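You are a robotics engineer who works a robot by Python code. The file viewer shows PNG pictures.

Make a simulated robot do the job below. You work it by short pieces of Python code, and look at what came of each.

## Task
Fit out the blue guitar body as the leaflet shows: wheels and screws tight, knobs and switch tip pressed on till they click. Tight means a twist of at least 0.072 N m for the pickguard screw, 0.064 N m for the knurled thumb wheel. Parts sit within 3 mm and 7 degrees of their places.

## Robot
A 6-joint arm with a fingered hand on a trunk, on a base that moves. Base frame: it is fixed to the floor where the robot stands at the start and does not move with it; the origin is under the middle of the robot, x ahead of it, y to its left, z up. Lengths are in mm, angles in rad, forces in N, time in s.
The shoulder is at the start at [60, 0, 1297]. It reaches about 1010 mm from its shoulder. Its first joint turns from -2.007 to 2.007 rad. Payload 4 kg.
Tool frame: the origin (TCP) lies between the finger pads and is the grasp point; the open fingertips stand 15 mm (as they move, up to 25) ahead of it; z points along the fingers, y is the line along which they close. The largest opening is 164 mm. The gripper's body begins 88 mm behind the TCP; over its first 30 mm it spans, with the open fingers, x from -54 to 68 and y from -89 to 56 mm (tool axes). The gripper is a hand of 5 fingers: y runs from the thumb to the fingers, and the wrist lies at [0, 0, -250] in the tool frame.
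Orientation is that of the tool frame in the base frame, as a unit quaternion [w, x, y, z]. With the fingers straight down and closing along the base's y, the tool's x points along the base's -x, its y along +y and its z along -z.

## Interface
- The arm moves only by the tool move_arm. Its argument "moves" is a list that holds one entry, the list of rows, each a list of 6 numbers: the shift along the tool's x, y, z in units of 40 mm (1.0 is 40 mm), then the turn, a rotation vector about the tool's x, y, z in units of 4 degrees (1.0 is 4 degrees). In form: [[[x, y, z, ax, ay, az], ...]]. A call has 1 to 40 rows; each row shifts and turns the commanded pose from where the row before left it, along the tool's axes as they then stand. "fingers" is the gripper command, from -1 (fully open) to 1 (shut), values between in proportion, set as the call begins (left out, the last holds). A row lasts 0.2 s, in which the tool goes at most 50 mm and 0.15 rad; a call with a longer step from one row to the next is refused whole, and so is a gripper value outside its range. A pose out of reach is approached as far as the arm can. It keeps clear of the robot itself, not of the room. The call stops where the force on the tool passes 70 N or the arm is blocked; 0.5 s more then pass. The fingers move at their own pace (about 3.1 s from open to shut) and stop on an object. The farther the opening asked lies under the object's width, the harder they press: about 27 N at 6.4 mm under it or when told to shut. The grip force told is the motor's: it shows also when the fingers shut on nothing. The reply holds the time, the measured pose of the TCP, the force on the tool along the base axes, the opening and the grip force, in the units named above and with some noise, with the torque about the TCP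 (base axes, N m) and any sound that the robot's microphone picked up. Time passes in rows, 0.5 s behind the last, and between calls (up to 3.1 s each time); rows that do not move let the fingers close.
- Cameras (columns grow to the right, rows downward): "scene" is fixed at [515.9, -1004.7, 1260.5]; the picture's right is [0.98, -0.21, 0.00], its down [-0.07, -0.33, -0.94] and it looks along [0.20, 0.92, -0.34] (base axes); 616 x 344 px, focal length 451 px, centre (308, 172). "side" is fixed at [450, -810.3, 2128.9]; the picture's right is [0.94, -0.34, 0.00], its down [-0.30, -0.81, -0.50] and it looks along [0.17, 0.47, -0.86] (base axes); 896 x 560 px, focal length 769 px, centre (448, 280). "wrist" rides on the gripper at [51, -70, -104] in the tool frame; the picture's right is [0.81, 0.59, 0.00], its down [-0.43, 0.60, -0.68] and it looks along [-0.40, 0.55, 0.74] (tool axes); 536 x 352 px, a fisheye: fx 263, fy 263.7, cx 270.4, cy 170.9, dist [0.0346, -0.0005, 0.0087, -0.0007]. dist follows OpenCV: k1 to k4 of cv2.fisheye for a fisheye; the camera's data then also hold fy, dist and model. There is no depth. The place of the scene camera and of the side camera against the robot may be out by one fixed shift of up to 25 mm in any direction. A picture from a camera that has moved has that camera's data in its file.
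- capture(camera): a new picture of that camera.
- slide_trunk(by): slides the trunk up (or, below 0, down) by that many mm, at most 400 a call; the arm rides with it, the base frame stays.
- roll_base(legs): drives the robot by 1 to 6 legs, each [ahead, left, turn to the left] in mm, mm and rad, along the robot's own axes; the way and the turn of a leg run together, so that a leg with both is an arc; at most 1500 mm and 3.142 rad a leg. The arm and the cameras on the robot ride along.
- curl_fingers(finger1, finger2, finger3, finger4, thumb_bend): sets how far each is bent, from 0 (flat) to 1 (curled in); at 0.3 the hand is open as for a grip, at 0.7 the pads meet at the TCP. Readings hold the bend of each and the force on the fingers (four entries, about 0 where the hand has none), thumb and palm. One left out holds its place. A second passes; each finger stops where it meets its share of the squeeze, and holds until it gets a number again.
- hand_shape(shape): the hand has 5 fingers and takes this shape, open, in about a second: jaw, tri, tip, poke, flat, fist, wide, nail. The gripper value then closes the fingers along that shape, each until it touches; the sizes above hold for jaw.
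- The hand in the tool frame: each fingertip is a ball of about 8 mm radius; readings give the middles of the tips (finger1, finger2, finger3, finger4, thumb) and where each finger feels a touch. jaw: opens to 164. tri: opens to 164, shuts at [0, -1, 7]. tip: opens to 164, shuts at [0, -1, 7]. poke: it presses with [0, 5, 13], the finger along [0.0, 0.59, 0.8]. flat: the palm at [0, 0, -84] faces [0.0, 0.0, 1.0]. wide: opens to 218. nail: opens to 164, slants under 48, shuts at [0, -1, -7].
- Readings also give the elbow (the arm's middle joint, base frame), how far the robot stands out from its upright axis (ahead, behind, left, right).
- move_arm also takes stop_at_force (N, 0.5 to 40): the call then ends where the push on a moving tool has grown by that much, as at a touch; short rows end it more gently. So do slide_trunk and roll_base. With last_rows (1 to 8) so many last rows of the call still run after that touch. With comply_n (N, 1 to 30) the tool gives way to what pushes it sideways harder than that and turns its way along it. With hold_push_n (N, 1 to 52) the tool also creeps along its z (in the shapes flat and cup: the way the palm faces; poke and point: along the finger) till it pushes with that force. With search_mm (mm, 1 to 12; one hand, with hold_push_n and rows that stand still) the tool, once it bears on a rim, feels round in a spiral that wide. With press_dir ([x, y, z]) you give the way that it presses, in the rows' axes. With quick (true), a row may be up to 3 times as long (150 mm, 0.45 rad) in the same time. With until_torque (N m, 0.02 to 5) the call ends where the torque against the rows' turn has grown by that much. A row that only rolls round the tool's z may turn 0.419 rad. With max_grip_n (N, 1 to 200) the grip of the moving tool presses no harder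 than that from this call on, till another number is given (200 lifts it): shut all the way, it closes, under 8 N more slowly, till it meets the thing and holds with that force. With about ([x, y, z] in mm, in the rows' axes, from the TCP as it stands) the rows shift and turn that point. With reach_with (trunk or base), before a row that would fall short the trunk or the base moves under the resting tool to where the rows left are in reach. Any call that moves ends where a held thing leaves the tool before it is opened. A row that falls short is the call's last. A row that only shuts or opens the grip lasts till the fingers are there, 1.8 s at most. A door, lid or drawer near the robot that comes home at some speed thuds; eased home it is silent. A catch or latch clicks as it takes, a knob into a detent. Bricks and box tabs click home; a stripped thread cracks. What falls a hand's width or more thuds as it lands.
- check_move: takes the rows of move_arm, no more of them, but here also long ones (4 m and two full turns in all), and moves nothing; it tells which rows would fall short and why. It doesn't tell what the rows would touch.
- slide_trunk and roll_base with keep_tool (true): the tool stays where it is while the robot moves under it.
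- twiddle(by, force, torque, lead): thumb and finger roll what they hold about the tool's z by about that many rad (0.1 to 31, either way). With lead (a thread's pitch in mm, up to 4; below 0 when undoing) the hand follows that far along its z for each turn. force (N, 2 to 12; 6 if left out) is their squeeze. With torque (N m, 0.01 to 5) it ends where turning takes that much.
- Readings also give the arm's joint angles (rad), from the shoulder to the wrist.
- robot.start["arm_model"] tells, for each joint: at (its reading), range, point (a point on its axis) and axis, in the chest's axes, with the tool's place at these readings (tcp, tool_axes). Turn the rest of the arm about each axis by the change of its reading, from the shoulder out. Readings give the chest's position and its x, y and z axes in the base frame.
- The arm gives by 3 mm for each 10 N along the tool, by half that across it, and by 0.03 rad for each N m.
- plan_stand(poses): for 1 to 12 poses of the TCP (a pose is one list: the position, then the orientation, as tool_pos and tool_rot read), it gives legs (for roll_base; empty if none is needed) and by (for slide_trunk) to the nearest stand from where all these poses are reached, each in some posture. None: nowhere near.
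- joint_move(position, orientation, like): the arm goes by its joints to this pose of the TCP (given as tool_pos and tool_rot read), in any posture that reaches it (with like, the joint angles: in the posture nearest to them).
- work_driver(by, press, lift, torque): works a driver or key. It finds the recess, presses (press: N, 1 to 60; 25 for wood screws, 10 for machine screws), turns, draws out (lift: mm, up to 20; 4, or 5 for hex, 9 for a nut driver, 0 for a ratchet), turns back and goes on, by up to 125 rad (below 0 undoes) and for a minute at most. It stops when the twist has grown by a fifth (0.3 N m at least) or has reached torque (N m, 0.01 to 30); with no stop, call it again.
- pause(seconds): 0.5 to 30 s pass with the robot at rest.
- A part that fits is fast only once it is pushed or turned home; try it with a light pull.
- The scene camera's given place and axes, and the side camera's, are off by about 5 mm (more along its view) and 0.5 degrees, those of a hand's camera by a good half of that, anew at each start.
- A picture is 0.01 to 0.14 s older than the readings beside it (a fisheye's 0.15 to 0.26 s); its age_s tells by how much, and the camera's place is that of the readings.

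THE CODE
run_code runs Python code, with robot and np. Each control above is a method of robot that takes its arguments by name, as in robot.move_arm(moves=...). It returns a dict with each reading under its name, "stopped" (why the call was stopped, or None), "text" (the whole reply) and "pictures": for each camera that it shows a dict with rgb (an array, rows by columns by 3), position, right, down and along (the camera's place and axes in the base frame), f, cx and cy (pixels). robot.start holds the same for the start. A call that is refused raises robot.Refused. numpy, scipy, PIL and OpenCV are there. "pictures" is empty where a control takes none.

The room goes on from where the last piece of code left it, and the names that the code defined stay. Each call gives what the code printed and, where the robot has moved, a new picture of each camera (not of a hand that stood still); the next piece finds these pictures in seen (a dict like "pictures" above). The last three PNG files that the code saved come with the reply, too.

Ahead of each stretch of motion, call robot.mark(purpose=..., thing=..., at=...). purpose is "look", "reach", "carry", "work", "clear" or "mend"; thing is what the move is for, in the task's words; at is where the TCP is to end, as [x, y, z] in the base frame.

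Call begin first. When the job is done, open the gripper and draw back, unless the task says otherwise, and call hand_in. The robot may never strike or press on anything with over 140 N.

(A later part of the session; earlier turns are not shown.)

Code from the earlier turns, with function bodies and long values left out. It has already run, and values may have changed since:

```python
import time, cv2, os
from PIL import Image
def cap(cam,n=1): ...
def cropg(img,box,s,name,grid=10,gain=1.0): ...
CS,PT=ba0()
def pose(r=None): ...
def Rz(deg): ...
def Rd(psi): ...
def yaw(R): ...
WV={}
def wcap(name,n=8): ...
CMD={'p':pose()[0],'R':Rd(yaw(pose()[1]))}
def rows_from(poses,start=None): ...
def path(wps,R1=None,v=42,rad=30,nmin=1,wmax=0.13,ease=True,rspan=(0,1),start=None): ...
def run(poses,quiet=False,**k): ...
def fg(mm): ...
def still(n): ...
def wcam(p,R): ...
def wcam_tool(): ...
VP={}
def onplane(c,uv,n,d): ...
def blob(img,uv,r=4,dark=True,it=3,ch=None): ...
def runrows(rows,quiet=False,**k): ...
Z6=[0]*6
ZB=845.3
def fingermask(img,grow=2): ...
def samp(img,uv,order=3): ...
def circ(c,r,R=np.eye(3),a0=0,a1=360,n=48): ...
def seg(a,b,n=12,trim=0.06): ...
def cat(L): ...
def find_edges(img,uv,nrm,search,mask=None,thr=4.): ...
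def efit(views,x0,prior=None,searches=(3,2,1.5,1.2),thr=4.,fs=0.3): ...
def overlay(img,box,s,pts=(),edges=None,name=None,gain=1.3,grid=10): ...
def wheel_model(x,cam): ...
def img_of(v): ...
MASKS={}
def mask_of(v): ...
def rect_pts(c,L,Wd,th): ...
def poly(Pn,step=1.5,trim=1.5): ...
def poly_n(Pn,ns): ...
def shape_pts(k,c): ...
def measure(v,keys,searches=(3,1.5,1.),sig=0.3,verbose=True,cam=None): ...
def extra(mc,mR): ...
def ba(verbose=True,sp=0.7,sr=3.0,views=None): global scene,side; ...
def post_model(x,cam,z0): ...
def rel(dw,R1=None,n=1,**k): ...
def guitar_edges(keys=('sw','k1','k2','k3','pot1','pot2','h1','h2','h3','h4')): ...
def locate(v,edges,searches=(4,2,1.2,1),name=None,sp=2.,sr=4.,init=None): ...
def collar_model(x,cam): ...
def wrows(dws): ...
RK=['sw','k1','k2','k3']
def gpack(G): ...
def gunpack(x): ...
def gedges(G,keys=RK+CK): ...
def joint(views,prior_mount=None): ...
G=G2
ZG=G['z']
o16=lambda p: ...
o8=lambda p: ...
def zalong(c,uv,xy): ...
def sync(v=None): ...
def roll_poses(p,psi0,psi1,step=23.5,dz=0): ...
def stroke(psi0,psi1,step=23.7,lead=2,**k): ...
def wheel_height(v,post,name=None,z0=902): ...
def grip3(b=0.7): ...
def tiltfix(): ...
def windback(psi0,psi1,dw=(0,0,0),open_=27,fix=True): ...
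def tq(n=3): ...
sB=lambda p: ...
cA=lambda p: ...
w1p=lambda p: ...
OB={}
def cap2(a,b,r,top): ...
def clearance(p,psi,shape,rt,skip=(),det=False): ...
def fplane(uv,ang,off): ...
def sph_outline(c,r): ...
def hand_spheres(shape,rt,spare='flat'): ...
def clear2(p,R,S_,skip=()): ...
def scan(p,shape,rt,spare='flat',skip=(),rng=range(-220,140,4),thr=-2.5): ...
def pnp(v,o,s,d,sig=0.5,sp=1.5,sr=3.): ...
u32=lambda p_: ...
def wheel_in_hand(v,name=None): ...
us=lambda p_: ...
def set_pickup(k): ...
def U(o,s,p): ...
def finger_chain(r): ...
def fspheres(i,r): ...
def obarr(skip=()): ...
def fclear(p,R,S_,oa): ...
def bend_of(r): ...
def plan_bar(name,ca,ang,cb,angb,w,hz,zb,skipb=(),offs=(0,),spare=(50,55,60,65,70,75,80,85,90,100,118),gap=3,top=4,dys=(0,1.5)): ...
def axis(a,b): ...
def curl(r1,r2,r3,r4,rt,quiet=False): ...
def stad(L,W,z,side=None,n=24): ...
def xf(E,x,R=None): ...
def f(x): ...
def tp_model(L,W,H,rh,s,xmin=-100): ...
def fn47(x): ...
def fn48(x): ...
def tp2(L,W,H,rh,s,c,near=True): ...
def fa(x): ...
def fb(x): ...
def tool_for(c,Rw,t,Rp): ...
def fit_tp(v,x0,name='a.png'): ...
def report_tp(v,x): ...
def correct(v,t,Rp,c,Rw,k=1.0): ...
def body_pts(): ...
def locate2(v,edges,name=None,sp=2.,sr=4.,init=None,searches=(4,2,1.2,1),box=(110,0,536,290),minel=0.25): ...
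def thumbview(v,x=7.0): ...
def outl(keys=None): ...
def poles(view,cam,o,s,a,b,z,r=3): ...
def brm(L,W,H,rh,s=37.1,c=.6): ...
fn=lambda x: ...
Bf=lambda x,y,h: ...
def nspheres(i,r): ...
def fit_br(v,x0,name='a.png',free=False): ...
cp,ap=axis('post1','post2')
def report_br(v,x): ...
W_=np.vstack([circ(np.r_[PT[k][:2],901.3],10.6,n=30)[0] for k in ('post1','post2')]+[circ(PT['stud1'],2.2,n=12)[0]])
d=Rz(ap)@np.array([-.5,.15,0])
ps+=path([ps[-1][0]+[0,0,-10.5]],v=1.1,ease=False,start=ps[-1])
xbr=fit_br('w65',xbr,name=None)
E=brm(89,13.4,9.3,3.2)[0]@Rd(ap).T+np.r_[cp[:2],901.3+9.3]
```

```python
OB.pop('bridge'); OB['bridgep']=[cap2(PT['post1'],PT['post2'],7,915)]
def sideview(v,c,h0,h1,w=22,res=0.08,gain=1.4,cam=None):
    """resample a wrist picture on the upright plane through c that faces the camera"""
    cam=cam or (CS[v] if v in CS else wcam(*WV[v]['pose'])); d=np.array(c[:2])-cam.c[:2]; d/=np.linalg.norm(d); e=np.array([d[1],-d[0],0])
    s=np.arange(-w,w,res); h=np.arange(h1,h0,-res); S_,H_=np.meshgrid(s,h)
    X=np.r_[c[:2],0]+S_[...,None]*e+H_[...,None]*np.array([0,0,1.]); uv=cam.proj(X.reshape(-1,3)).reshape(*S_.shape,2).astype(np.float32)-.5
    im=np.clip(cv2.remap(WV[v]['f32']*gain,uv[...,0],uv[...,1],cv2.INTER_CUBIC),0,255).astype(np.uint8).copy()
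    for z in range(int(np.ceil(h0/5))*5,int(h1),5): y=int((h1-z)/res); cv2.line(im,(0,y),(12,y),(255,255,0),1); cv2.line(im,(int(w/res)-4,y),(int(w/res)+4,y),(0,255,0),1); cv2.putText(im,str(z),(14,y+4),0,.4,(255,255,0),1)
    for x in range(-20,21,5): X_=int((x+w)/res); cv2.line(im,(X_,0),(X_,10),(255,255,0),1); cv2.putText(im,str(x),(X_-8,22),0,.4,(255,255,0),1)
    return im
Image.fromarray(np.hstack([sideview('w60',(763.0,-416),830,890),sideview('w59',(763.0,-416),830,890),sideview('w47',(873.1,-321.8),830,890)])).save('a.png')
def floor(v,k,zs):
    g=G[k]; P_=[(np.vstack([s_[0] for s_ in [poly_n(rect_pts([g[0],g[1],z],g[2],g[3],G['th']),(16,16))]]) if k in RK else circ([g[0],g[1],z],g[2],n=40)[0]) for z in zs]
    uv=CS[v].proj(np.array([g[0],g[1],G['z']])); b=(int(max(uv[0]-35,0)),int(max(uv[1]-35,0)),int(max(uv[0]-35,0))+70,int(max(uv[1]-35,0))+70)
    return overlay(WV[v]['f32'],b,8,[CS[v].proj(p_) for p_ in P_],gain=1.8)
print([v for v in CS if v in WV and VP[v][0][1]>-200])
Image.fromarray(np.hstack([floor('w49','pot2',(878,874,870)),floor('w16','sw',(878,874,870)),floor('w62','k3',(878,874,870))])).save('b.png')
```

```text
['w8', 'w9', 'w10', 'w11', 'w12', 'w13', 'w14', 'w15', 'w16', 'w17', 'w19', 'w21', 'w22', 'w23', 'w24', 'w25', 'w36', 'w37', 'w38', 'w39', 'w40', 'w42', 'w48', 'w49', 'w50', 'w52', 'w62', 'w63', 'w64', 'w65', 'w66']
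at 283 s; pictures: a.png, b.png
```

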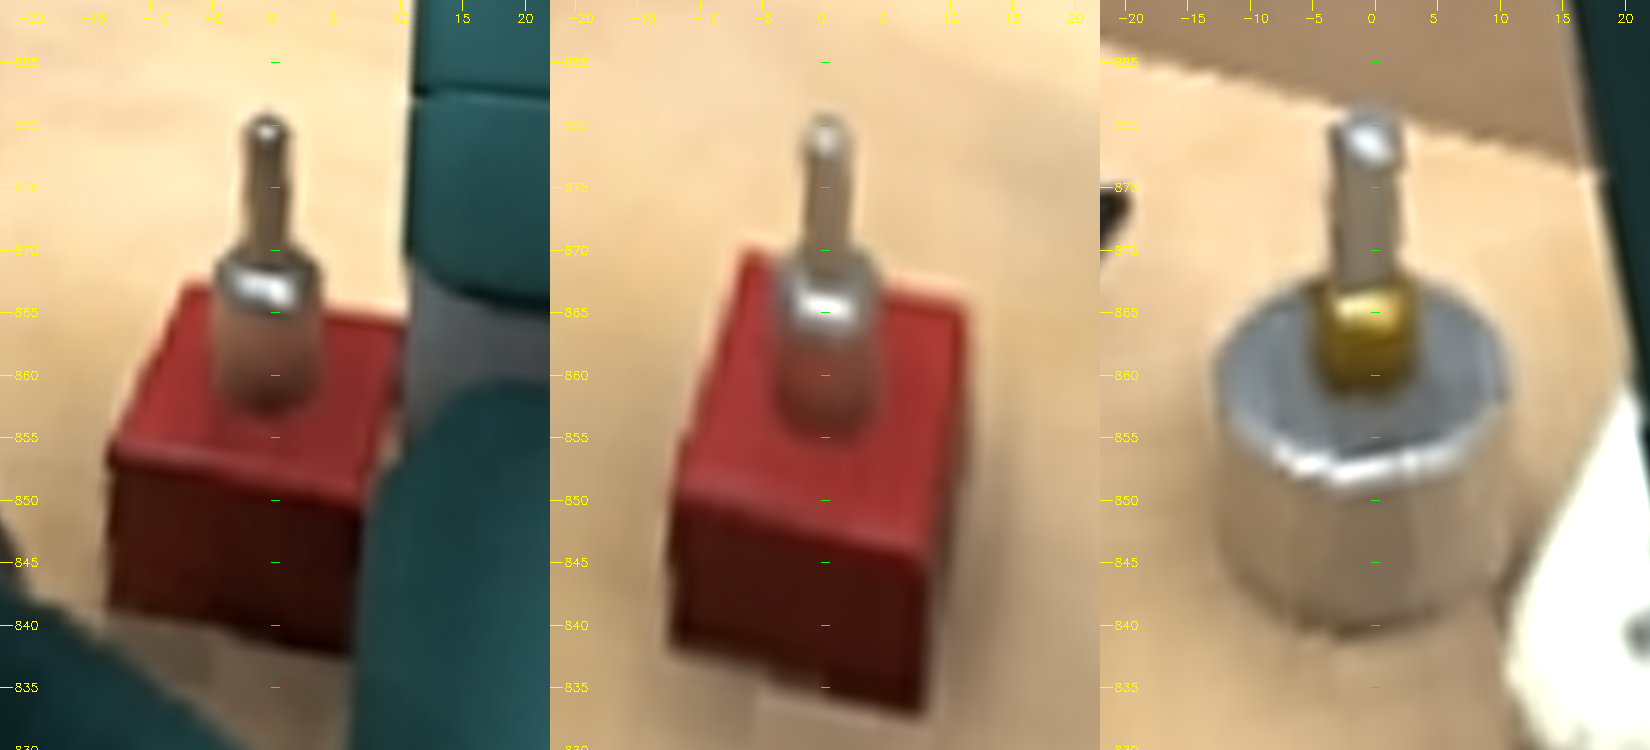

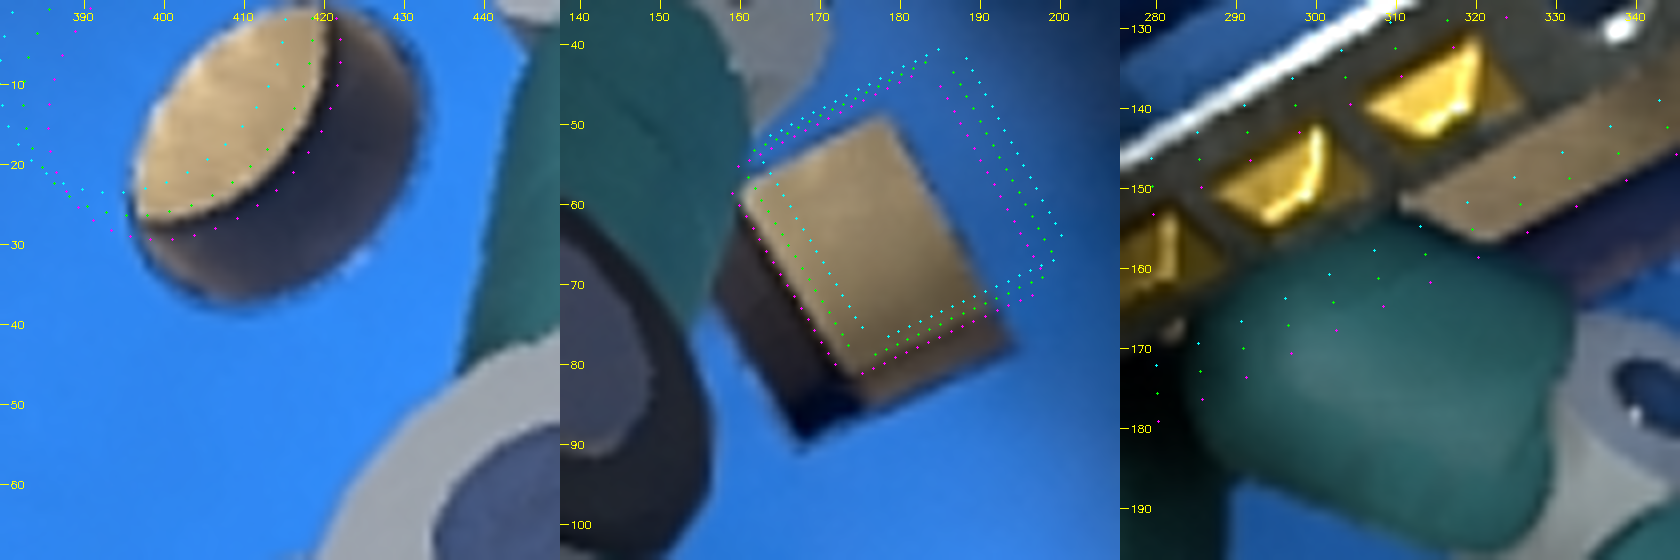

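```python
S1=cap('side',16); C1=cap('scene',16)
def boxm(W,H):
    c_=rect_pts([0,0,0],W,W,0); return [np.array(x) for x in c_]
# switch from three wrist views + edges
def swfit(views,x0):
    def mk(v):
        cam=CS.get(v) if v in CS else wcam(*WV[v]['pose'])
        def fn(x):
            top=rect_pts([x[0],x[1],ZB+x[4]],x[3],x[3],np.radians(x[2])); bot=[t-[0,0,x[4]] for t in top]; L=[]
            for i in range(4):
                a,b=top[i],top[(i+1)%4]; L.append(seg(a,b,8,.1))
                n=(a+b)/2-np.array([x0[0],x0[1],a[2]])
                if n[:2]@(cam.c[:2]-np.array(x0[:2]))>150: L.append(seg(bot[i],bot[(i+1)%4],8,.1))
            return (cam,)+cat(L)
        return (WV[v]['f32'],fingermask(WV[v]['f32']),fn)
    V=[mk(v) for v in views]; x,sd,D,rms=efit(V,x0,searches=(3,2,1.2),thr=5); print(views,x,sd,rms); return x,V,D
for v in ('w47','w59','w60'): x,V,D=swfit([v],[762.8,-416.2,31.5,19.6,13])
PT['swc']=np.array([762.7,-416.1,858.3])
def plan_round(name,pa,pb,r_open,dpsi=None,sph=nspheres,skipb=(),top=6,spare=(121,112,103),psis=range(-120,100,5)):
    oa=obarr((name,)); ob=obarr((name,'body')+tuple(skipb)); F=[sph(i,r_open) for i in (4,1,2)]+[np.vstack([fspheres(i,r_) for r_ in spare]) for i in (0,3)]
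    A={p_:min(fclear(pa,Rd(p_),S_,oa) for S_ in F) for p_ in psis}
    B={p_:min(fclear(pb,Rd(p_),S_,ob) for S_ in F) for p_ in psis}
    for p_ in psis: print(p_,A[p_],B[p_])
plan_round('switch',PT['swc']+[0,0,.5],np.r_[G['sw'][:2],ZG+.5],17,psis=range(-100,100,10))
```

```text
['w47'] [ 762.39 -415.57   32.13   19.07   14.64] [0.09 0.06 0.34 0.09 0.31] 0.1772579609062012
Traceback (most recent call last):
  File "code132", line 17, in <module>
    for v in ('w47','w59','w60'): x,V,D=swfit([v],[762.8,-416.2,31.5,19.6,13])
                                        ~~~~~^^^^^^^^^^^^^^^^^^^^^^^^^^^^^^^^^
  File "code132", line 16, in swfit
    V=[mk(v) for v in views]; x,sd,D,rms=efit(V,x0,searches=(3,2,1.2),thr=5); print(views,x,sd,rms); return x,V,D
                                         ~~~~^^^^^^^^^^^^^^^^^^^^^^^^^^^^^^^
  File "code21", line 44, in efit
    s=least_squares(f,x); x=s.x
  File "code21", line 41, in f
    cam,P_,T=fn(x); e=(((cam.proj(P_)-E)*n).sum(1)[ok])/fs; r.append(np.sign(e)*np.sqrt(2*np.log1p(e*e/2)))
                         ~~~~~~~~~~~~^~
ValueError: operands could not be broadcast together with shapes (40,2) (48,2)
at 283 s; pictures: none, as the robot has not moved
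```

```python
def swfit(views,x0):
    def mk(v):
        cam=CS.get(v) if v in CS else wcam(*WV[v]['pose'])
        t0=rect_pts([x0[0],x0[1],0],x0[3],x0[3],np.radians(x0[2])); vis=[((t0[i]+t0[(i+1)%4])[:2]/2-np.array(x0[:2]))@(cam.c[:2]-np.array(x0[:2]))>250 for i in range(4)]
        def fn(x):
            top=rect_pts([x[0],x[1],ZB+x[4]],x[3],x[3],np.radians(x[2])); bot=[t-[0,0,x[4]] for t in top]; L=[]
            for i in range(4):
                L.append(seg(top[i],top[(i+1)%4],8,.1))
                if vis[i]: L.append(seg(bot[i],bot[(i+1)%4],8,.1))
            return (cam,)+cat(L)
        return (WV[v]['f32'],fingermask(WV[v]['f32']),fn)
    V=[mk(v) for v in views]; x,sd,D,rms=efit(V,x0,searches=(3,2,1.2),thr=5); print(views,x,sd,rms); return x,V,D
for v in ('w59','w60'): x,V,D=swfit([v],[762.8,-416.2,31.5,19.6,13])
PT['swc']=np.array([762.6,-415.9,858.5])
def plan_round(name,pa,pb,r_open,dpsi=None,sph=nspheres,skipb=(),top=6,spare=(121,112,103),psis=range(-120,100,5)):
    oa=obarr((name,)); ob=obarr((name,'body')+tuple(skipb)); F=[sph(i,r_open) for i in (4,1,2)]+[np.vstack([fspheres(i,r_) for r_ in spare]) for i in (0,3)]
    for p_ in psis: print(p_,min(fclear(pa,Rd(p_),S_,oa) for S_ in F),min(fclear(pb,Rd(p_),S_,ob) for S_ in F))
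plan_round('switch',PT['swc']+[0,0,.5],np.r_[G['sw'][:2],ZG+.5],17,psis=range(-100,100,10))
```

```text
['w59'] [ 763.84 -415.26   31.32   19.99   12.21] [0.12 0.13 0.51 0.12 0.19] 0.24499193868732477
['w60'] [ 764.31 -413.58   32.24   20.25   12.09] [0.11 0.13 0.53 0.12 0.14] 0.23650705574976183
-100 (-17.6, 'cover1') (5.3, 'bridgep')
-90 (-16.4, 'cover1') (2.2, 'bridgep')
-80 (-9.6, 'pickA') (4.3, 'bridgep')
-70 (-12.7, 'pickA') (10.5, 'bridgep')
-60 (-12.6, 'knobN') (18.4, 'bridgep')
-50 (-7.1, 'pickA') (8.2, 'tailp')
-40 (-3.4, 'pickA') (-9.2, 'tailp')
-30 (-3.5, 'strip') (-14.4, 'tailp')
-20 (-4.8, 'strip') (-11.1, 'tailp')
-10 (-8.3, 'strip') (-5.9, 'bridgep')
0 (-8.4, 'strip') (-15.7, 'bridgep')
10 (3.4, 'strip') (-9.0, 'bridgep')
20 (-10.8, 'cover3') (7.7, 'post2')
30 (-10.2, 'potN') (15.3, 'bridgep')
40 (-1.2, 'cover2') (7.7, 'bridgep')
50 (-11.9, 'cover2') (2.9, 'bridgep')
60 (-2.7, 'pickA') (2.8, 'bridgep')
70 (-14.7, 'pickA') (7.7, 'bridgep')
80 (-10.3, 'pickA') (15.2, 'bridgep')
90 (-7.7, 'pickA') (15.2, 'tailp')
at 283 s; pictures: none, as the robot has not moved
```

```python
PT['swc']=np.array([762.9,-415.8,858.2])
oa=obarr(('switch',))
for p_ in (6,8,10,12,36,38,40,42,44,58,60,62):
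    print(p_,[fclear(PT['swc']+[0,0,.7],Rd(p_),S_,oa) for S_ in [nspheres(i,17) for i in (4,1,2)]],[[fclear(PT['swc']+[0,0,.7],Rd(p_),fspheres(i,r_),oa) for r_ in (120,112,104)] for i in (0,3)])
```

```text
6 [(30.6, 'pickA'), (43.3, 'knobN'), (42.4, 'cover1')] [[(3.0, 'strip'), (-3.0, 'strip'), (-2.2, 'strip')], [(14.5, 'tip'), (14.4, 'cover3'), (11.1, 'knobF')]]
8 [(30.2, 'pickA'), (42.9, 'knobN'), (41.3, 'cover1')] [[(4.9, 'strip'), (-0.1, 'strip'), (0.9, 'strip')], [(12.4, 'tip'), (10.8, 'cover3'), (9.6, 'cover3')]]
10 [(29.8, 'pickA'), (42.6, 'knobN'), (40.3, 'cover1')] [[(7.6, 'strip'), (3.4, 'strip'), (4.2, 'strip')], [(11.0, 'tip'), (7.2, 'cover3'), (6.0, 'cover3')]]
12 [(29.4, 'pickA'), (42.5, 'knobN'), (39.4, 'cover1')] [[(10.8, 'strip'), (7.1, 'strip'), (6.7, 'rails')], [(7.9, 'cover3'), (3.7, 'cover3'), (2.5, 'cover3')]]
36 [(27.1, 'knobF'), (49.2, 'knobN'), (34.1, 'cover1')] [[(-3.5, 'potN'), (-1.7, 'potN'), (-5.8, 'potN')], [(4.2, 'cover3'), (2.2, 'cover3'), (1.4, 'cover3')]]
38 [(26.0, 'knobF'), (50.3, 'knobN'), (34.1, 'cover1')] [[(0.5, 'potN'), (-1.1, 'potN'), (-3.1, 'potN')], [(2.5, 'cover2'), (2.5, 'cover2'), (3.0, 'cover2')]]
40 [(24.9, 'knobF'), (51.6, 'knobN'), (34.0, 'cover1')] [[(4.5, 'potN'), (0.7, 'potN'), (-0.1, 'potN')], [(-1.4, 'cover2'), (-1.3, 'cover2'), (-0.4, 'cover2')]]
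42 [(23.9, 'knobF'), (52.2, 'strip'), (34.1, 'cover1')] [[(8.5, 'potN'), (3.5, 'potN'), (3.2, 'potN')], [(-4.6, 'cover2'), (-5.0, 'cover2'), (-3.7, 'cover2')]]
44 [(22.9, 'knobF'), (51.5, 'strip'), (34.2, 'cover1')] [[(11.4, 'potN'), (6.9, 'potN'), (6.6, 'potN')], [(-5.1, 'cover2'), (-8.7, 'cover2'), (-6.8, 'cover2')]]
58 [(18.3, 'knobF'), (48.2, 'strip'), (36.4, 'cover1')] [[(8.3, 'pickA'), (2.7, 'pickA'), (0.5, 'pickA')], [(1.0, 'cover2'), (-3.5, 'cover2'), (-3.0, 'cover2')]]
60 [(18.0, 'knobF'), (47.9, 'strip'), (36.9, 'cover1')] [[(5.9, 'pickA'), (-0.5, 'pickA'), (-3.0, 'pickA')], [(4.1, 'cover2'), (0.1, 'cover2'), (0.3, 'cover2')]]
62 [(17.8, 'knobF'), (47.7, 'strip'), (37.5, 'cover1')] [[(3.8, 'pickA'), (-3.5, 'pickA'), (-6.5, 'pickA')], [(7.3, 'cover2'), (3.8, 'cover2'), (3.7, 'cover2')]]
at 283 s; pictures: none, as the robot has not moved
```

```python
sync(); p0=CMD['p'].copy(); tg=PT['swc']+[0,0,24]
robot.mark(purpose='reach',thing='red switch',at=list(PT['swc']))
ps=path([p0+[0,0,14]],v=8,ease=False); ps+=path([p0+[0,0,45],[tg[0]-5,tg[1]+30,945],tg+[0,0,10],tg],Rd(11),v=42,rad=40,rspan=(0.1,.7),start=ps[-1])
r=run(ps+[ps[-1]],fingers=fg(19))
wcap('w67'); x,V,D=swfit(['w67'],[762.9,-415.8,31.7,19.8,12.7])
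overlay(WV['w67']['f32'],(190,60,370,210),6,[V[0][2](x)[0].proj(V[0][2](x)[1])],D[0],name='a.png',gain=1.4)
```

```text
{'t': 287.2, 'tool_pos': [763.5, -413.5, 879.5], 'tool_rot': [0.004, -0.098, 0.995, 0.0], 'wrist_force': [0.2, 0.6, 0.0], 'wrist_torque': [0.01, 0.02, -0.01], 'finger_gap': 18.4, 'finger_force': 0.0, 'stopped': None}
   >> ["joints allow a turn about the tool's z of: [5.061, -0.873]"]
   err [ 0.6  2.3 -2.7] [ 0.04 -0.46  0.25] tips [[110.5, -35.6, -8.8], [12.1, 14.2, -7.2], [-10.4, 13.2, -6.8], [-113.4, -36.7, -10.5], [0.4, -16.9, -7.1]] ff [0.1, 0.0, 0.0, 0.1, 0.1, 0.1]
['w67'] [ 763.43 -415.41   32.8    19.85   12.06] [0.09 0.11 0.51 0.14 0.22] 0.2988575266822271
at 287 s; pictures: scene, wrist, side, a.png
```

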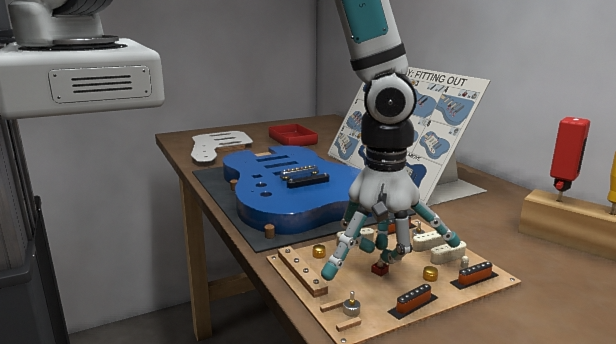

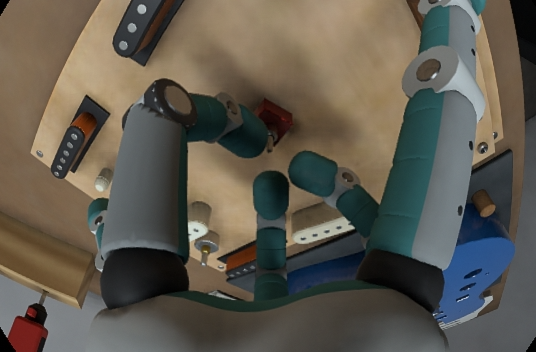

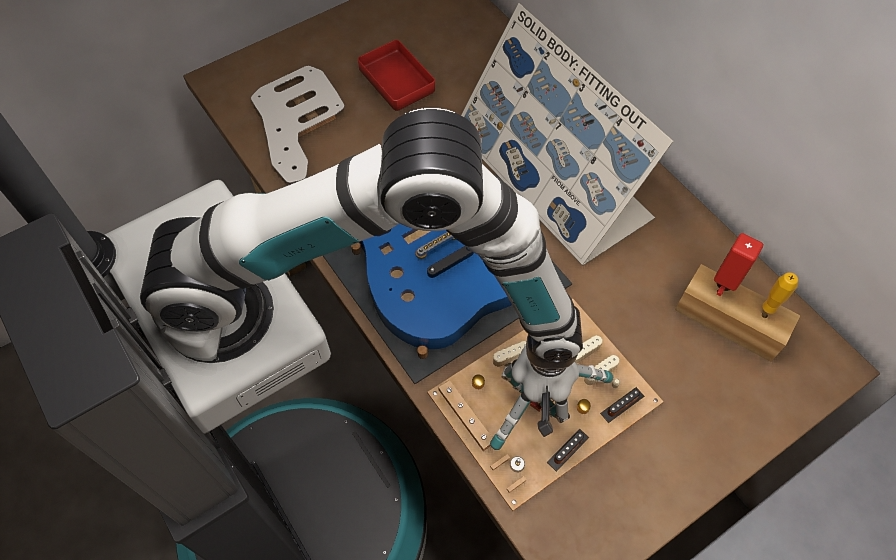

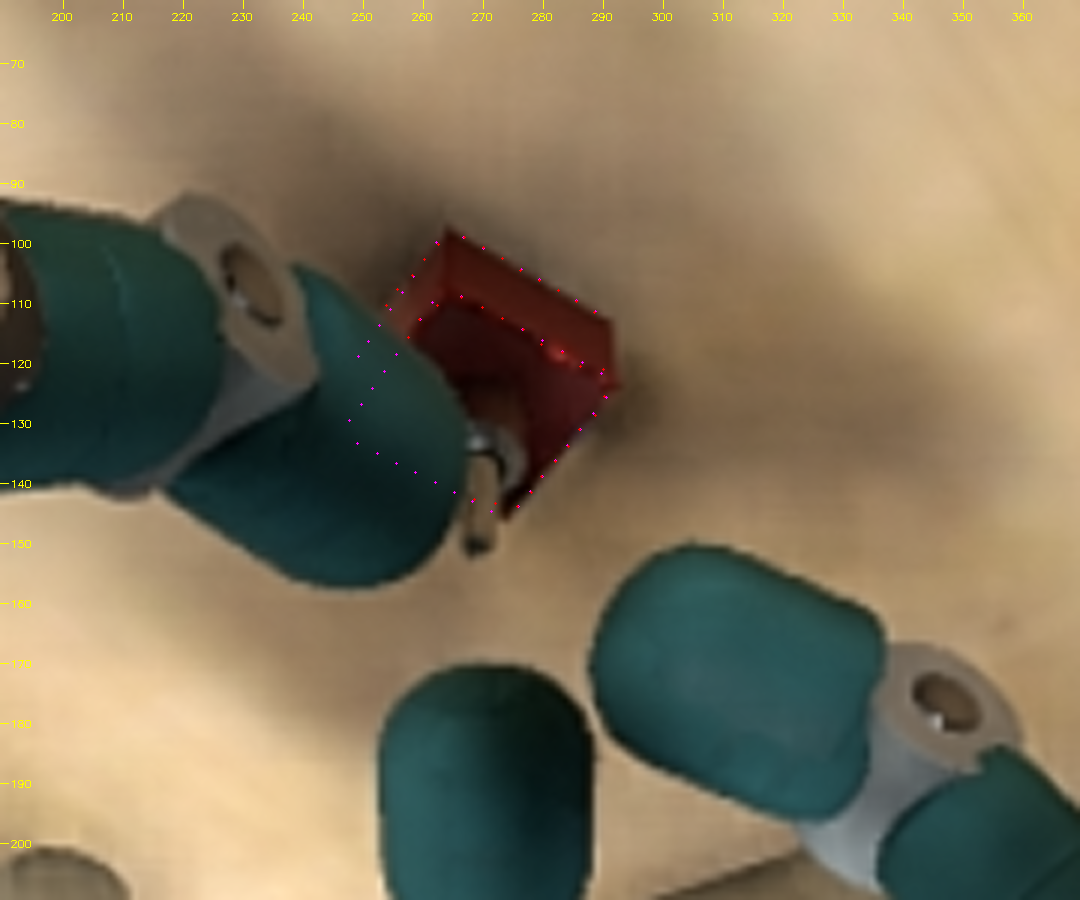

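```python
ps=path([[763.2,-416.2,866],[763.2,-416.2,860.0]],v=5,rad=3); r=run(ps+[ps[-1]],stop_at_force=3)
wcap('w68'); c=wcam(*WV['w68']['pose']); x,V,D=swfit(['w68'],[763.4,-415.4,32.3,19.8,12.3])
overlay(WV['w68']['f32'],(190,60,370,210),6,[V[0][2](x)[0].proj(V[0][2](x)[1]),c.proj(np.array([[*pose()[0][:2],z] for z in (858,867,880)]))],D[0],name='a.png',gain=1.6)
```

```text
{'t': 289.4, 'tool_pos': [764.3, -413.9, 859.6], 'tool_rot': [0.004, -0.098, 0.995, 0.0], 'wrist_force': [0.5, 0.7, 0.9], 'wrist_torque': [0.0, 0.02, -0.03], 'finger_gap': 18.6, 'finger_force': 0.0, 'stopped': "stopped in row 8: the force on the tool changed by as much as was asked; the commanded pose now lies on the row's line, as far along as the tool got"}
   >> ['touch: [-, -, -, -, [4.1, -12.0, 0.1]]', "joints allow a turn about the tool's z of: [5.061, -0.873]", "stopped in row 8: the force on the tool changed by as much as was asked; the commanded pose now lies on the row's line, as far along as the tool got"]
   err [0. 0. 0.] [ 0.04 -0.46  0.25] tips [[110.5, -35.6, -8.8], [12.1, 14.2, -7.2], [-10.4, 13.2, -6.8], [-113.4, -36.7, -10.5], [0.1, -16.3, -8.1]] ff [0.0, 0.1, 0.0, 0.0, 1.2, 0.0]
['w68'] [ 763.35 -413.61   31.77   20.39   11.84] [0.09 0.11 0.44 0.14 0.18] 0.25699990432694086
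at 290 s; pictures: scene, wrist, side, a.png
```

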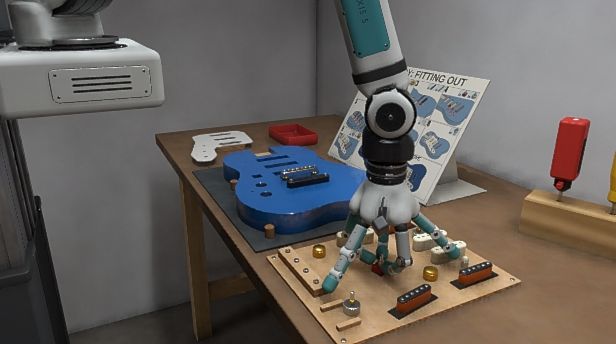

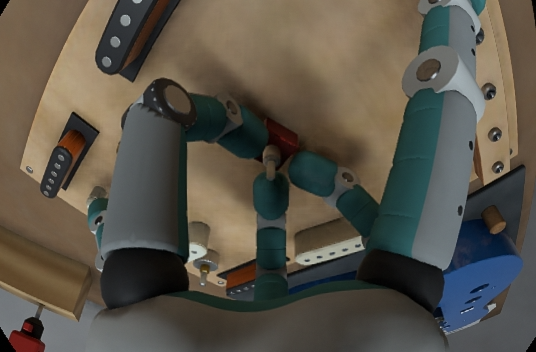

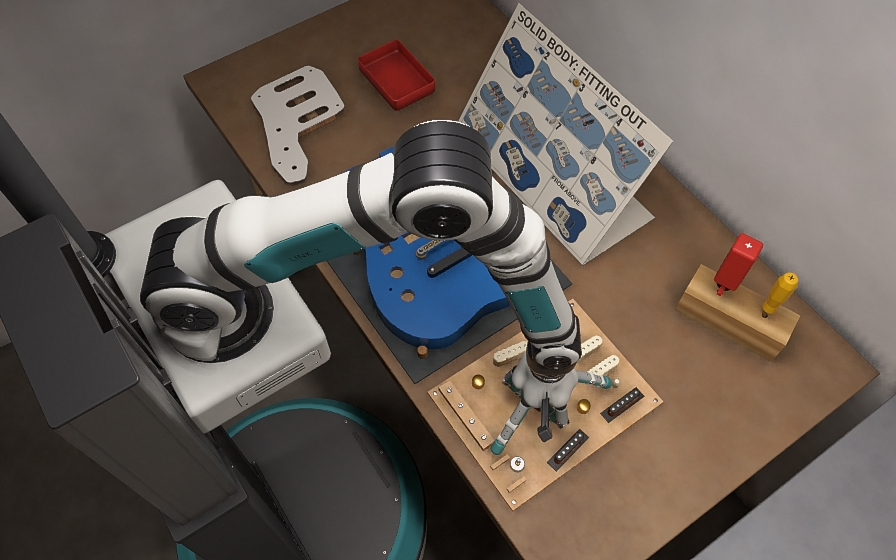

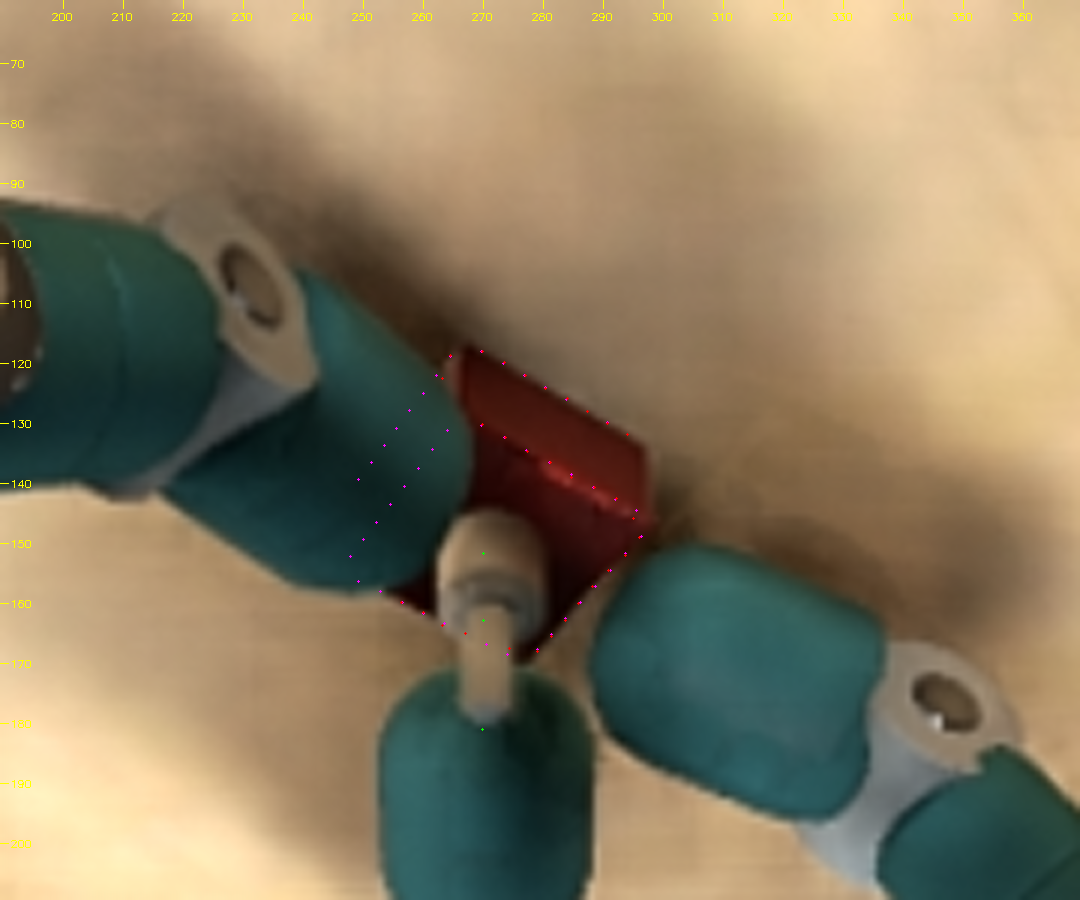

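```python
r=run(path([CMD['p']+[-.3,0,.7]],nmin=2),fingers=1,max_grip_n=6)
r=curl(0,None,None,0,None)
wcap('w69'); cropg(WV['w69']['f32'],(190,60,370,210),6,'a.png',gain=1.6)
```

```text
{'t': 290.7, 'tool_pos': [761.6, -414.8, 860.1], 'tool_rot': [0.004, -0.098, 0.995, 0.0], 'wrist_force': [-0.1, -0.3, -0.1], 'wrist_torque': [0.02, 0.0, 0.02], 'finger_gap': 11.4, 'finger_force': 2.9, 'stopped': None}
   >> ["joints allow a turn about the tool's z of: [5.061, -0.873]"]
   err [-2.4 -0.9 -0.2] [ 0.04 -0.46  0.25] tips [[105.4, -33.8, -4.9], [8.0, 9.3, -8.3], [-6.3, 9.1, -9.1], [-105.4, -35.0, -4.6], [0.0, -13.1, -9.0]] ff [0.0, 0.0, 0.1, 0.0, 0.2, 0.1]
{'t': 292.0, 'tool_pos': [761.6, -414.7, 860.1], 'tool_rot': [0.004, -0.098, 0.995, 0.0], 'wrist_force': [0.3, 0.4, 0.3], 'wrist_torque': [0.0, 0.01, 0.0], 'finger_gap': 94.9, 'finger_force': 0.3, 'stopped': None}
   >> ['mean force: [0.06, -0.18, 0.0]', 'touch: [-, [3.6, 6.3, -8.7], -, -, [1.6, -4.8, -7.6]]']
   r [112.8   12.27  11.07 116.29  12.3 ] z [-6.  -8.3 -9.1 -9.8 -7.7] ff [0.0, 0.8, 0.1, 0.1, 0.5, 0.0] [0.11, 0.73, 0.74, 0.04, 0.62]
at 292 s; pictures: scene, wrist, side, a.png
```

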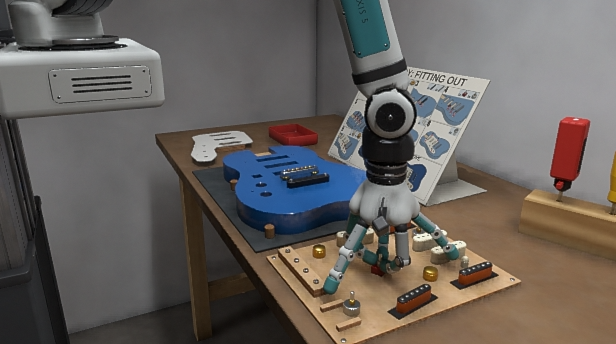

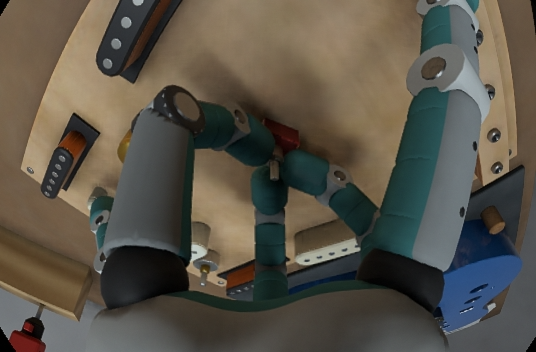

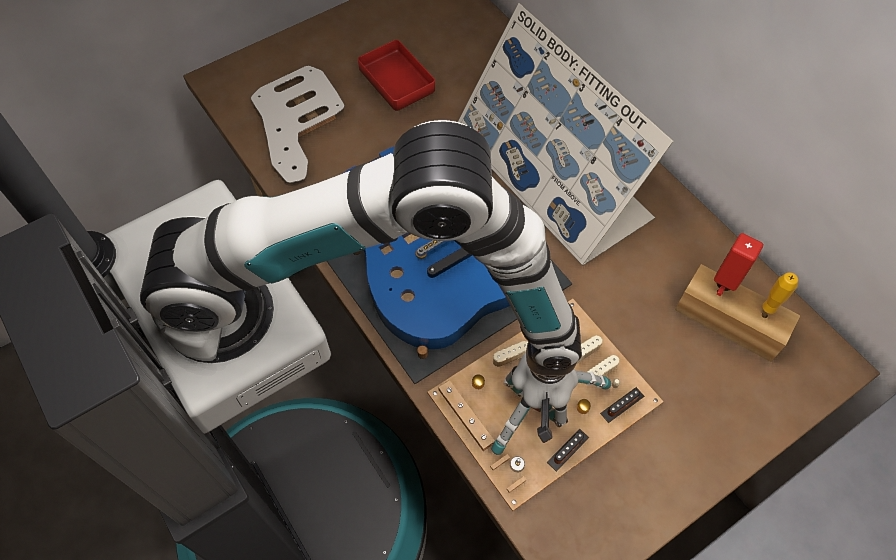

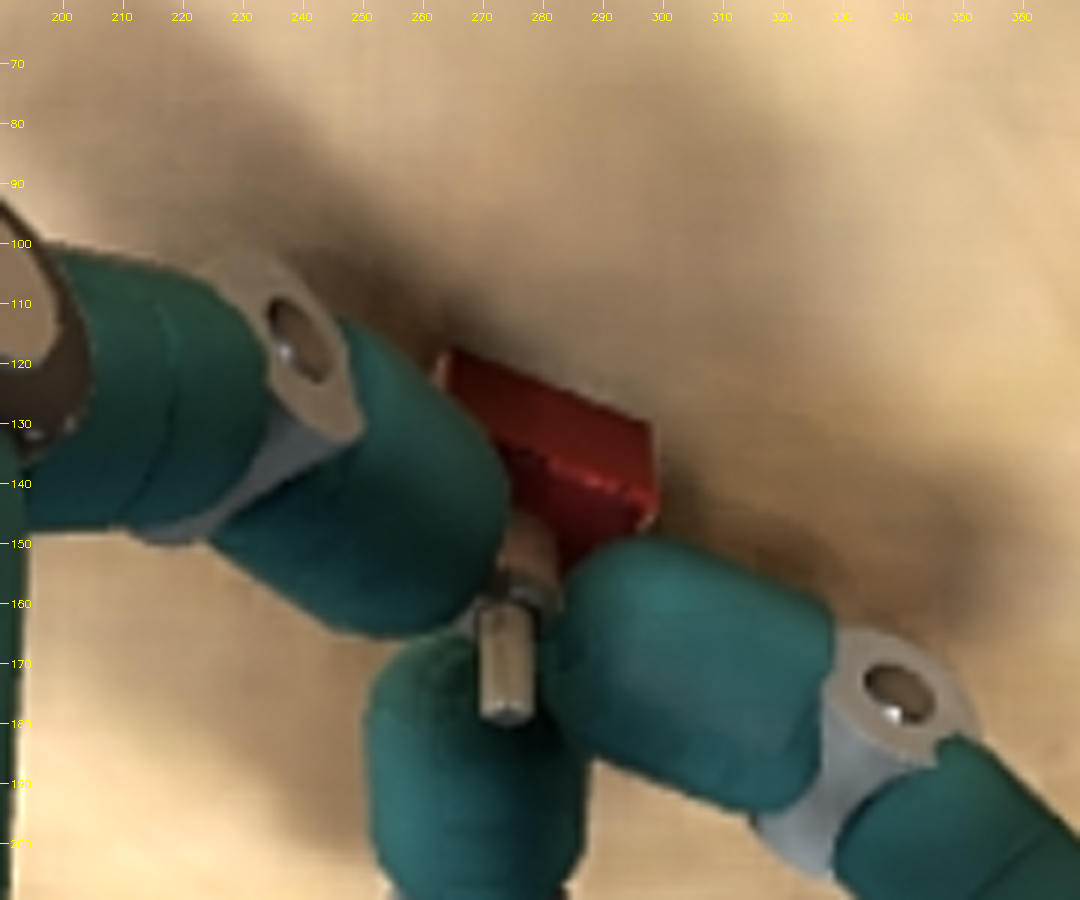

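```python
r=runrows([Z6]*4,fingers=1,max_grip_n=6,hold_push_n=2)
r=curl(0,None,None,0,None)
wcap('w69'); cropg(WV['w69']['f32'],(190,60,370,210),6,'a.png',gain=1.6)
```

```text
{'t': 293.3, 'tool_pos': [761.5, -414.6, 859.7], 'tool_rot': [0.003, -0.098, 0.995, 0.001], 'wrist_force': [-1.1, -0.1, 0.7], 'wrist_torque': [0.01, 0.0, 0.0], 'finger_gap': 6.5, 'finger_force': 4.4, 'stopped': None}
   >> ['mean force: [-0.03, 0.27, 1.27]', 'touch: [-, [7.2, 4.1, -2.5], [2.2, 1.7, -8.4], -, [5.2, -6.5, -3.8]]', "joints allow a turn about the tool's z of: [5.061, -0.873]"]
   tips [[103.9, -34.4, -4.2], [7.2, 9.8, -8.4], [-4.1, 4.3, -9.2], [-102.5, -33.0, -3.1], [-0.2, -10.7, -8.1]] ff [0.1, 3.6, 0.7, 0.1, 2.3, 0.1] tilt [ 0.15 -0.33  0.25]
{'t': 294.3, 'tool_pos': [761.6, -414.6, 859.7], 'tool_rot': [0.003, -0.098, 0.995, 0.0], 'wrist_force': [-0.4, -0.3, 0.8], 'wrist_torque': [-0.02, 0.03, -0.02], 'finger_gap': 92.9, 'finger_force': 3.0, 'stopped': None}
   >> ['mean force: [-0.06, 0.18, 1.27]', 'touch: [-, [6.9, 4.5, -2.6], [2.4, 2.0, -8.5], -, [5.0, -5.6, -4.2]]']
   r [110.21  12.16   5.94 111.22  10.7 ] z [-4.8 -8.4 -9.2 -5.7 -8.1] ff [0.0, 3.5, 0.6, 0.0, 2.2, 0.0] [0.13, 0.74, 0.76, 0.12, 0.62]
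at 294 s; pictures: scene, wrist, side, a.png
```

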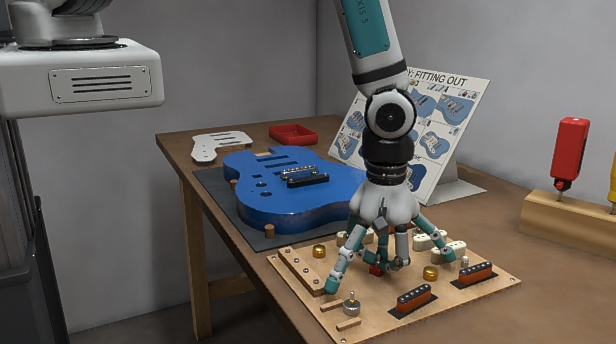

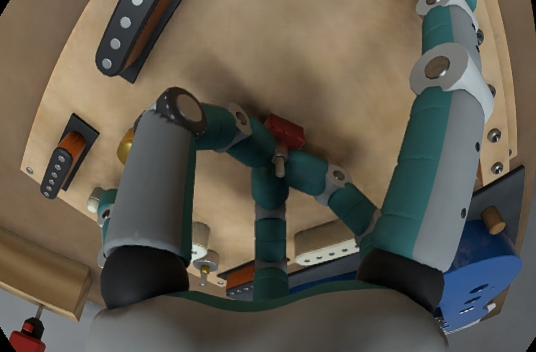

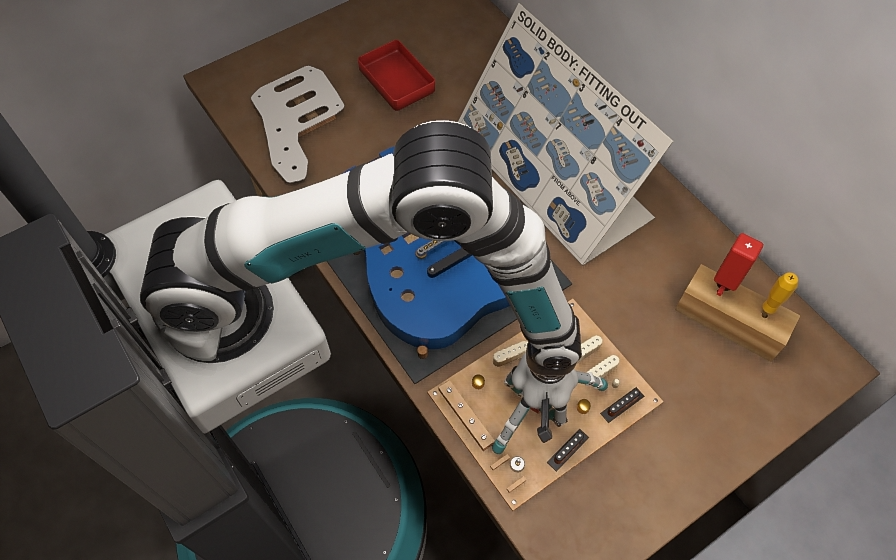

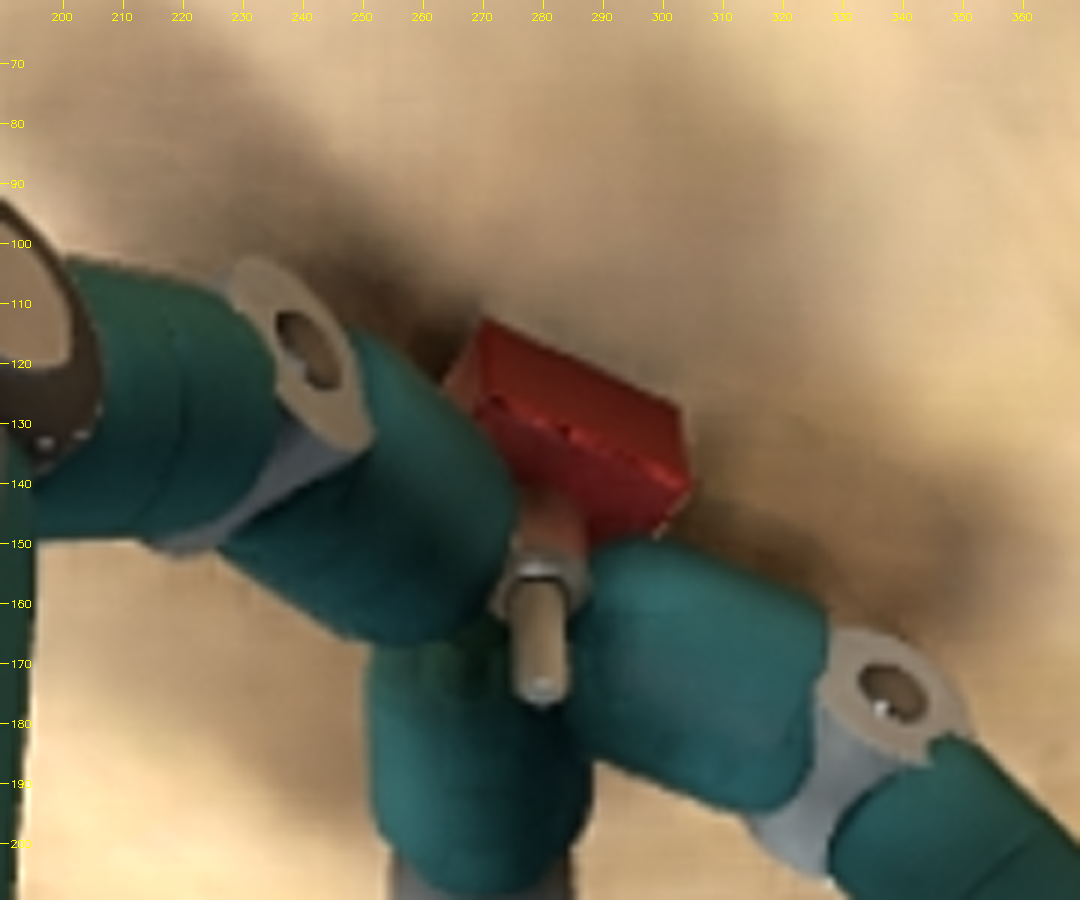

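```python
robot.mark(purpose='mend',thing='red switch',at=[762,-415,895])
sync(); r=run(still(3),fingers=fg(30),max_grip_n=200)
wcap('w70'); x,V,D=swfit(['w70'],[758,-417.5,36,20,12.2])
overlay(WV['w70']['f32'],(190,60,370,210),6,[V[0][2](x)[0].proj(V[0][2](x)[1])],D[0],name='a.png',gain=1.6)
plan_round('potN',np.r_[PT['potN'][:2],ZB+7],np.r_[G['pot1'][:2],ZG+1.5],25,psis=range(-100,105,10),spare=(121,112,106))
print()
plan_round('potN',np.r_[PT['potN'][:2],ZB+7],np.r_[G['pot2'][:2],ZG+1.5],25,psis=range(-100,105,10),spare=(121,112,106))
```

```text
{'t': 296.1, 'tool_pos': [764.1, -414.8, 857.6], 'tool_rot': [0.004, -0.098, 0.995, 0.0], 'wrist_force': [0.1, 0.4, 0.9], 'wrist_torque': [-0.01, -0.02, -0.01], 'finger_gap': 28.7, 'finger_force': 0.0, 'stopped': None}
   >> ['mean force: [0.05, -0.12, 0.52]', "joints allow a turn about the tool's z of: [5.061, -0.873]"]
   err [ 2.5 -0.2 -2.1] [ 0.01 -0.11 -0.  ] tips [[111.1, -35.6, -9.3], [13.4, 19.4, -7.3], [-14.0, 18.3, -7.2], [-113.1, -36.0, -10.8], [0.3, -23.7, -6.9]] ff [0.0, 0.0, 0.1, 0.0, 0.1, 0.0]
['w70'] [ 758.44 -417.07   37.89   19.85   12.25] [0.05 0.1  0.36 0.09 0.16] 0.2517171232188742
-100 (0.5, 'rails') (-7.6, 'bridgep')
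-90 (-8.1, 'strip') (0.7, 'post1')
-80 (-14.9, 'strip') (-0.7, 'tailp')
-70 (-1.8, 'strip') (0.4, 'tailp')
-60 (3.2, 'pickA') (4.5, 'post1')
-50 (2.3, 'rails') (-2.6, 'bridgep')
-40 (0.6, 'rails') (-8.6, 'bridgep')
-30 (-0.4, 'rails') (-8.6, 'bridgep')
-20 (-1.2, 'rails') (-0.7, 'post1')
-10 (-1.2, 'rails') (6.6, 'post1')
0 (-1.2, 'rails') (-4.6, 'tailp')
10 (-5.3, 'pickA') (-17.9, 'tailp')
20 (-15.5, 'pickA') (-3.4, 'tailp')
30 (-1.2, 'rails') (-9.1, 'bridgep')
40 (-0.1, 'rails') (-6.6, 'bridgep')
50 (-0.9, 'rails') (5.5, 'tailp')
60 (-3.4, 'switch') (0.3, 'tailp')
70 (-8.2, 'switch') (-0.6, 'tailp')
80 (-1.2, 'rails') (3.2, 'tailp')
90 (-1.2, 'rails') (0.1, 'post1')
100 (-1.2, 'rails') (-8.3, 'bridgep')

-100 (0.5, 'rails') (-2.9, 'tailp')
-90 (-8.1, 'strip') (-0.3, 'tailp')
-80 (-14.9, 'strip') (6.2, 'tailp')
-70 (-1.8, 'strip') (10.5, 'bridgep')
-60 (3.2, 'pickA') (14.1, 'bridgep')
-50 (2.3, 'rails') (6.8, 'tailp')
-40 (0.6, 'rails') (0.1, 'tailp')
-30 (-0.4, 'rails') (-2.9, 'tailp')
-20 (-1.2, 'rails') (-1.2, 'tailp')
-10 (-1.2, 'rails') (4.7, 'tailp')
0 (-1.2, 'rails') (10.4, 'bridgep')
10 (-5.3, 'pickA') (13.0, 'bridgep')
20 (-15.5, 'pickA') (14.7, 'tailp')
30 (-1.2, 'rails') (-3.1, 'tailp')
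40 (-0.1, 'rails') (-16.5, 'tailp')
50 (-0.9, 'rails') (-0.5, 'tailp')
60 (-3.4, 'switch') (-15.1, 'bridgep')
70 (-8.2, 'switch') (-12.2, 'bridgep')
80 (-1.2, 'rails') (-1.4, 'bridgep')
90 (-1.2, 'rails') (10.0, 'tailp')
100 (-1.2, 'rails') (2.4, 'tailp')
at 296 s; pictures: scene, wrist, side, a.png
```

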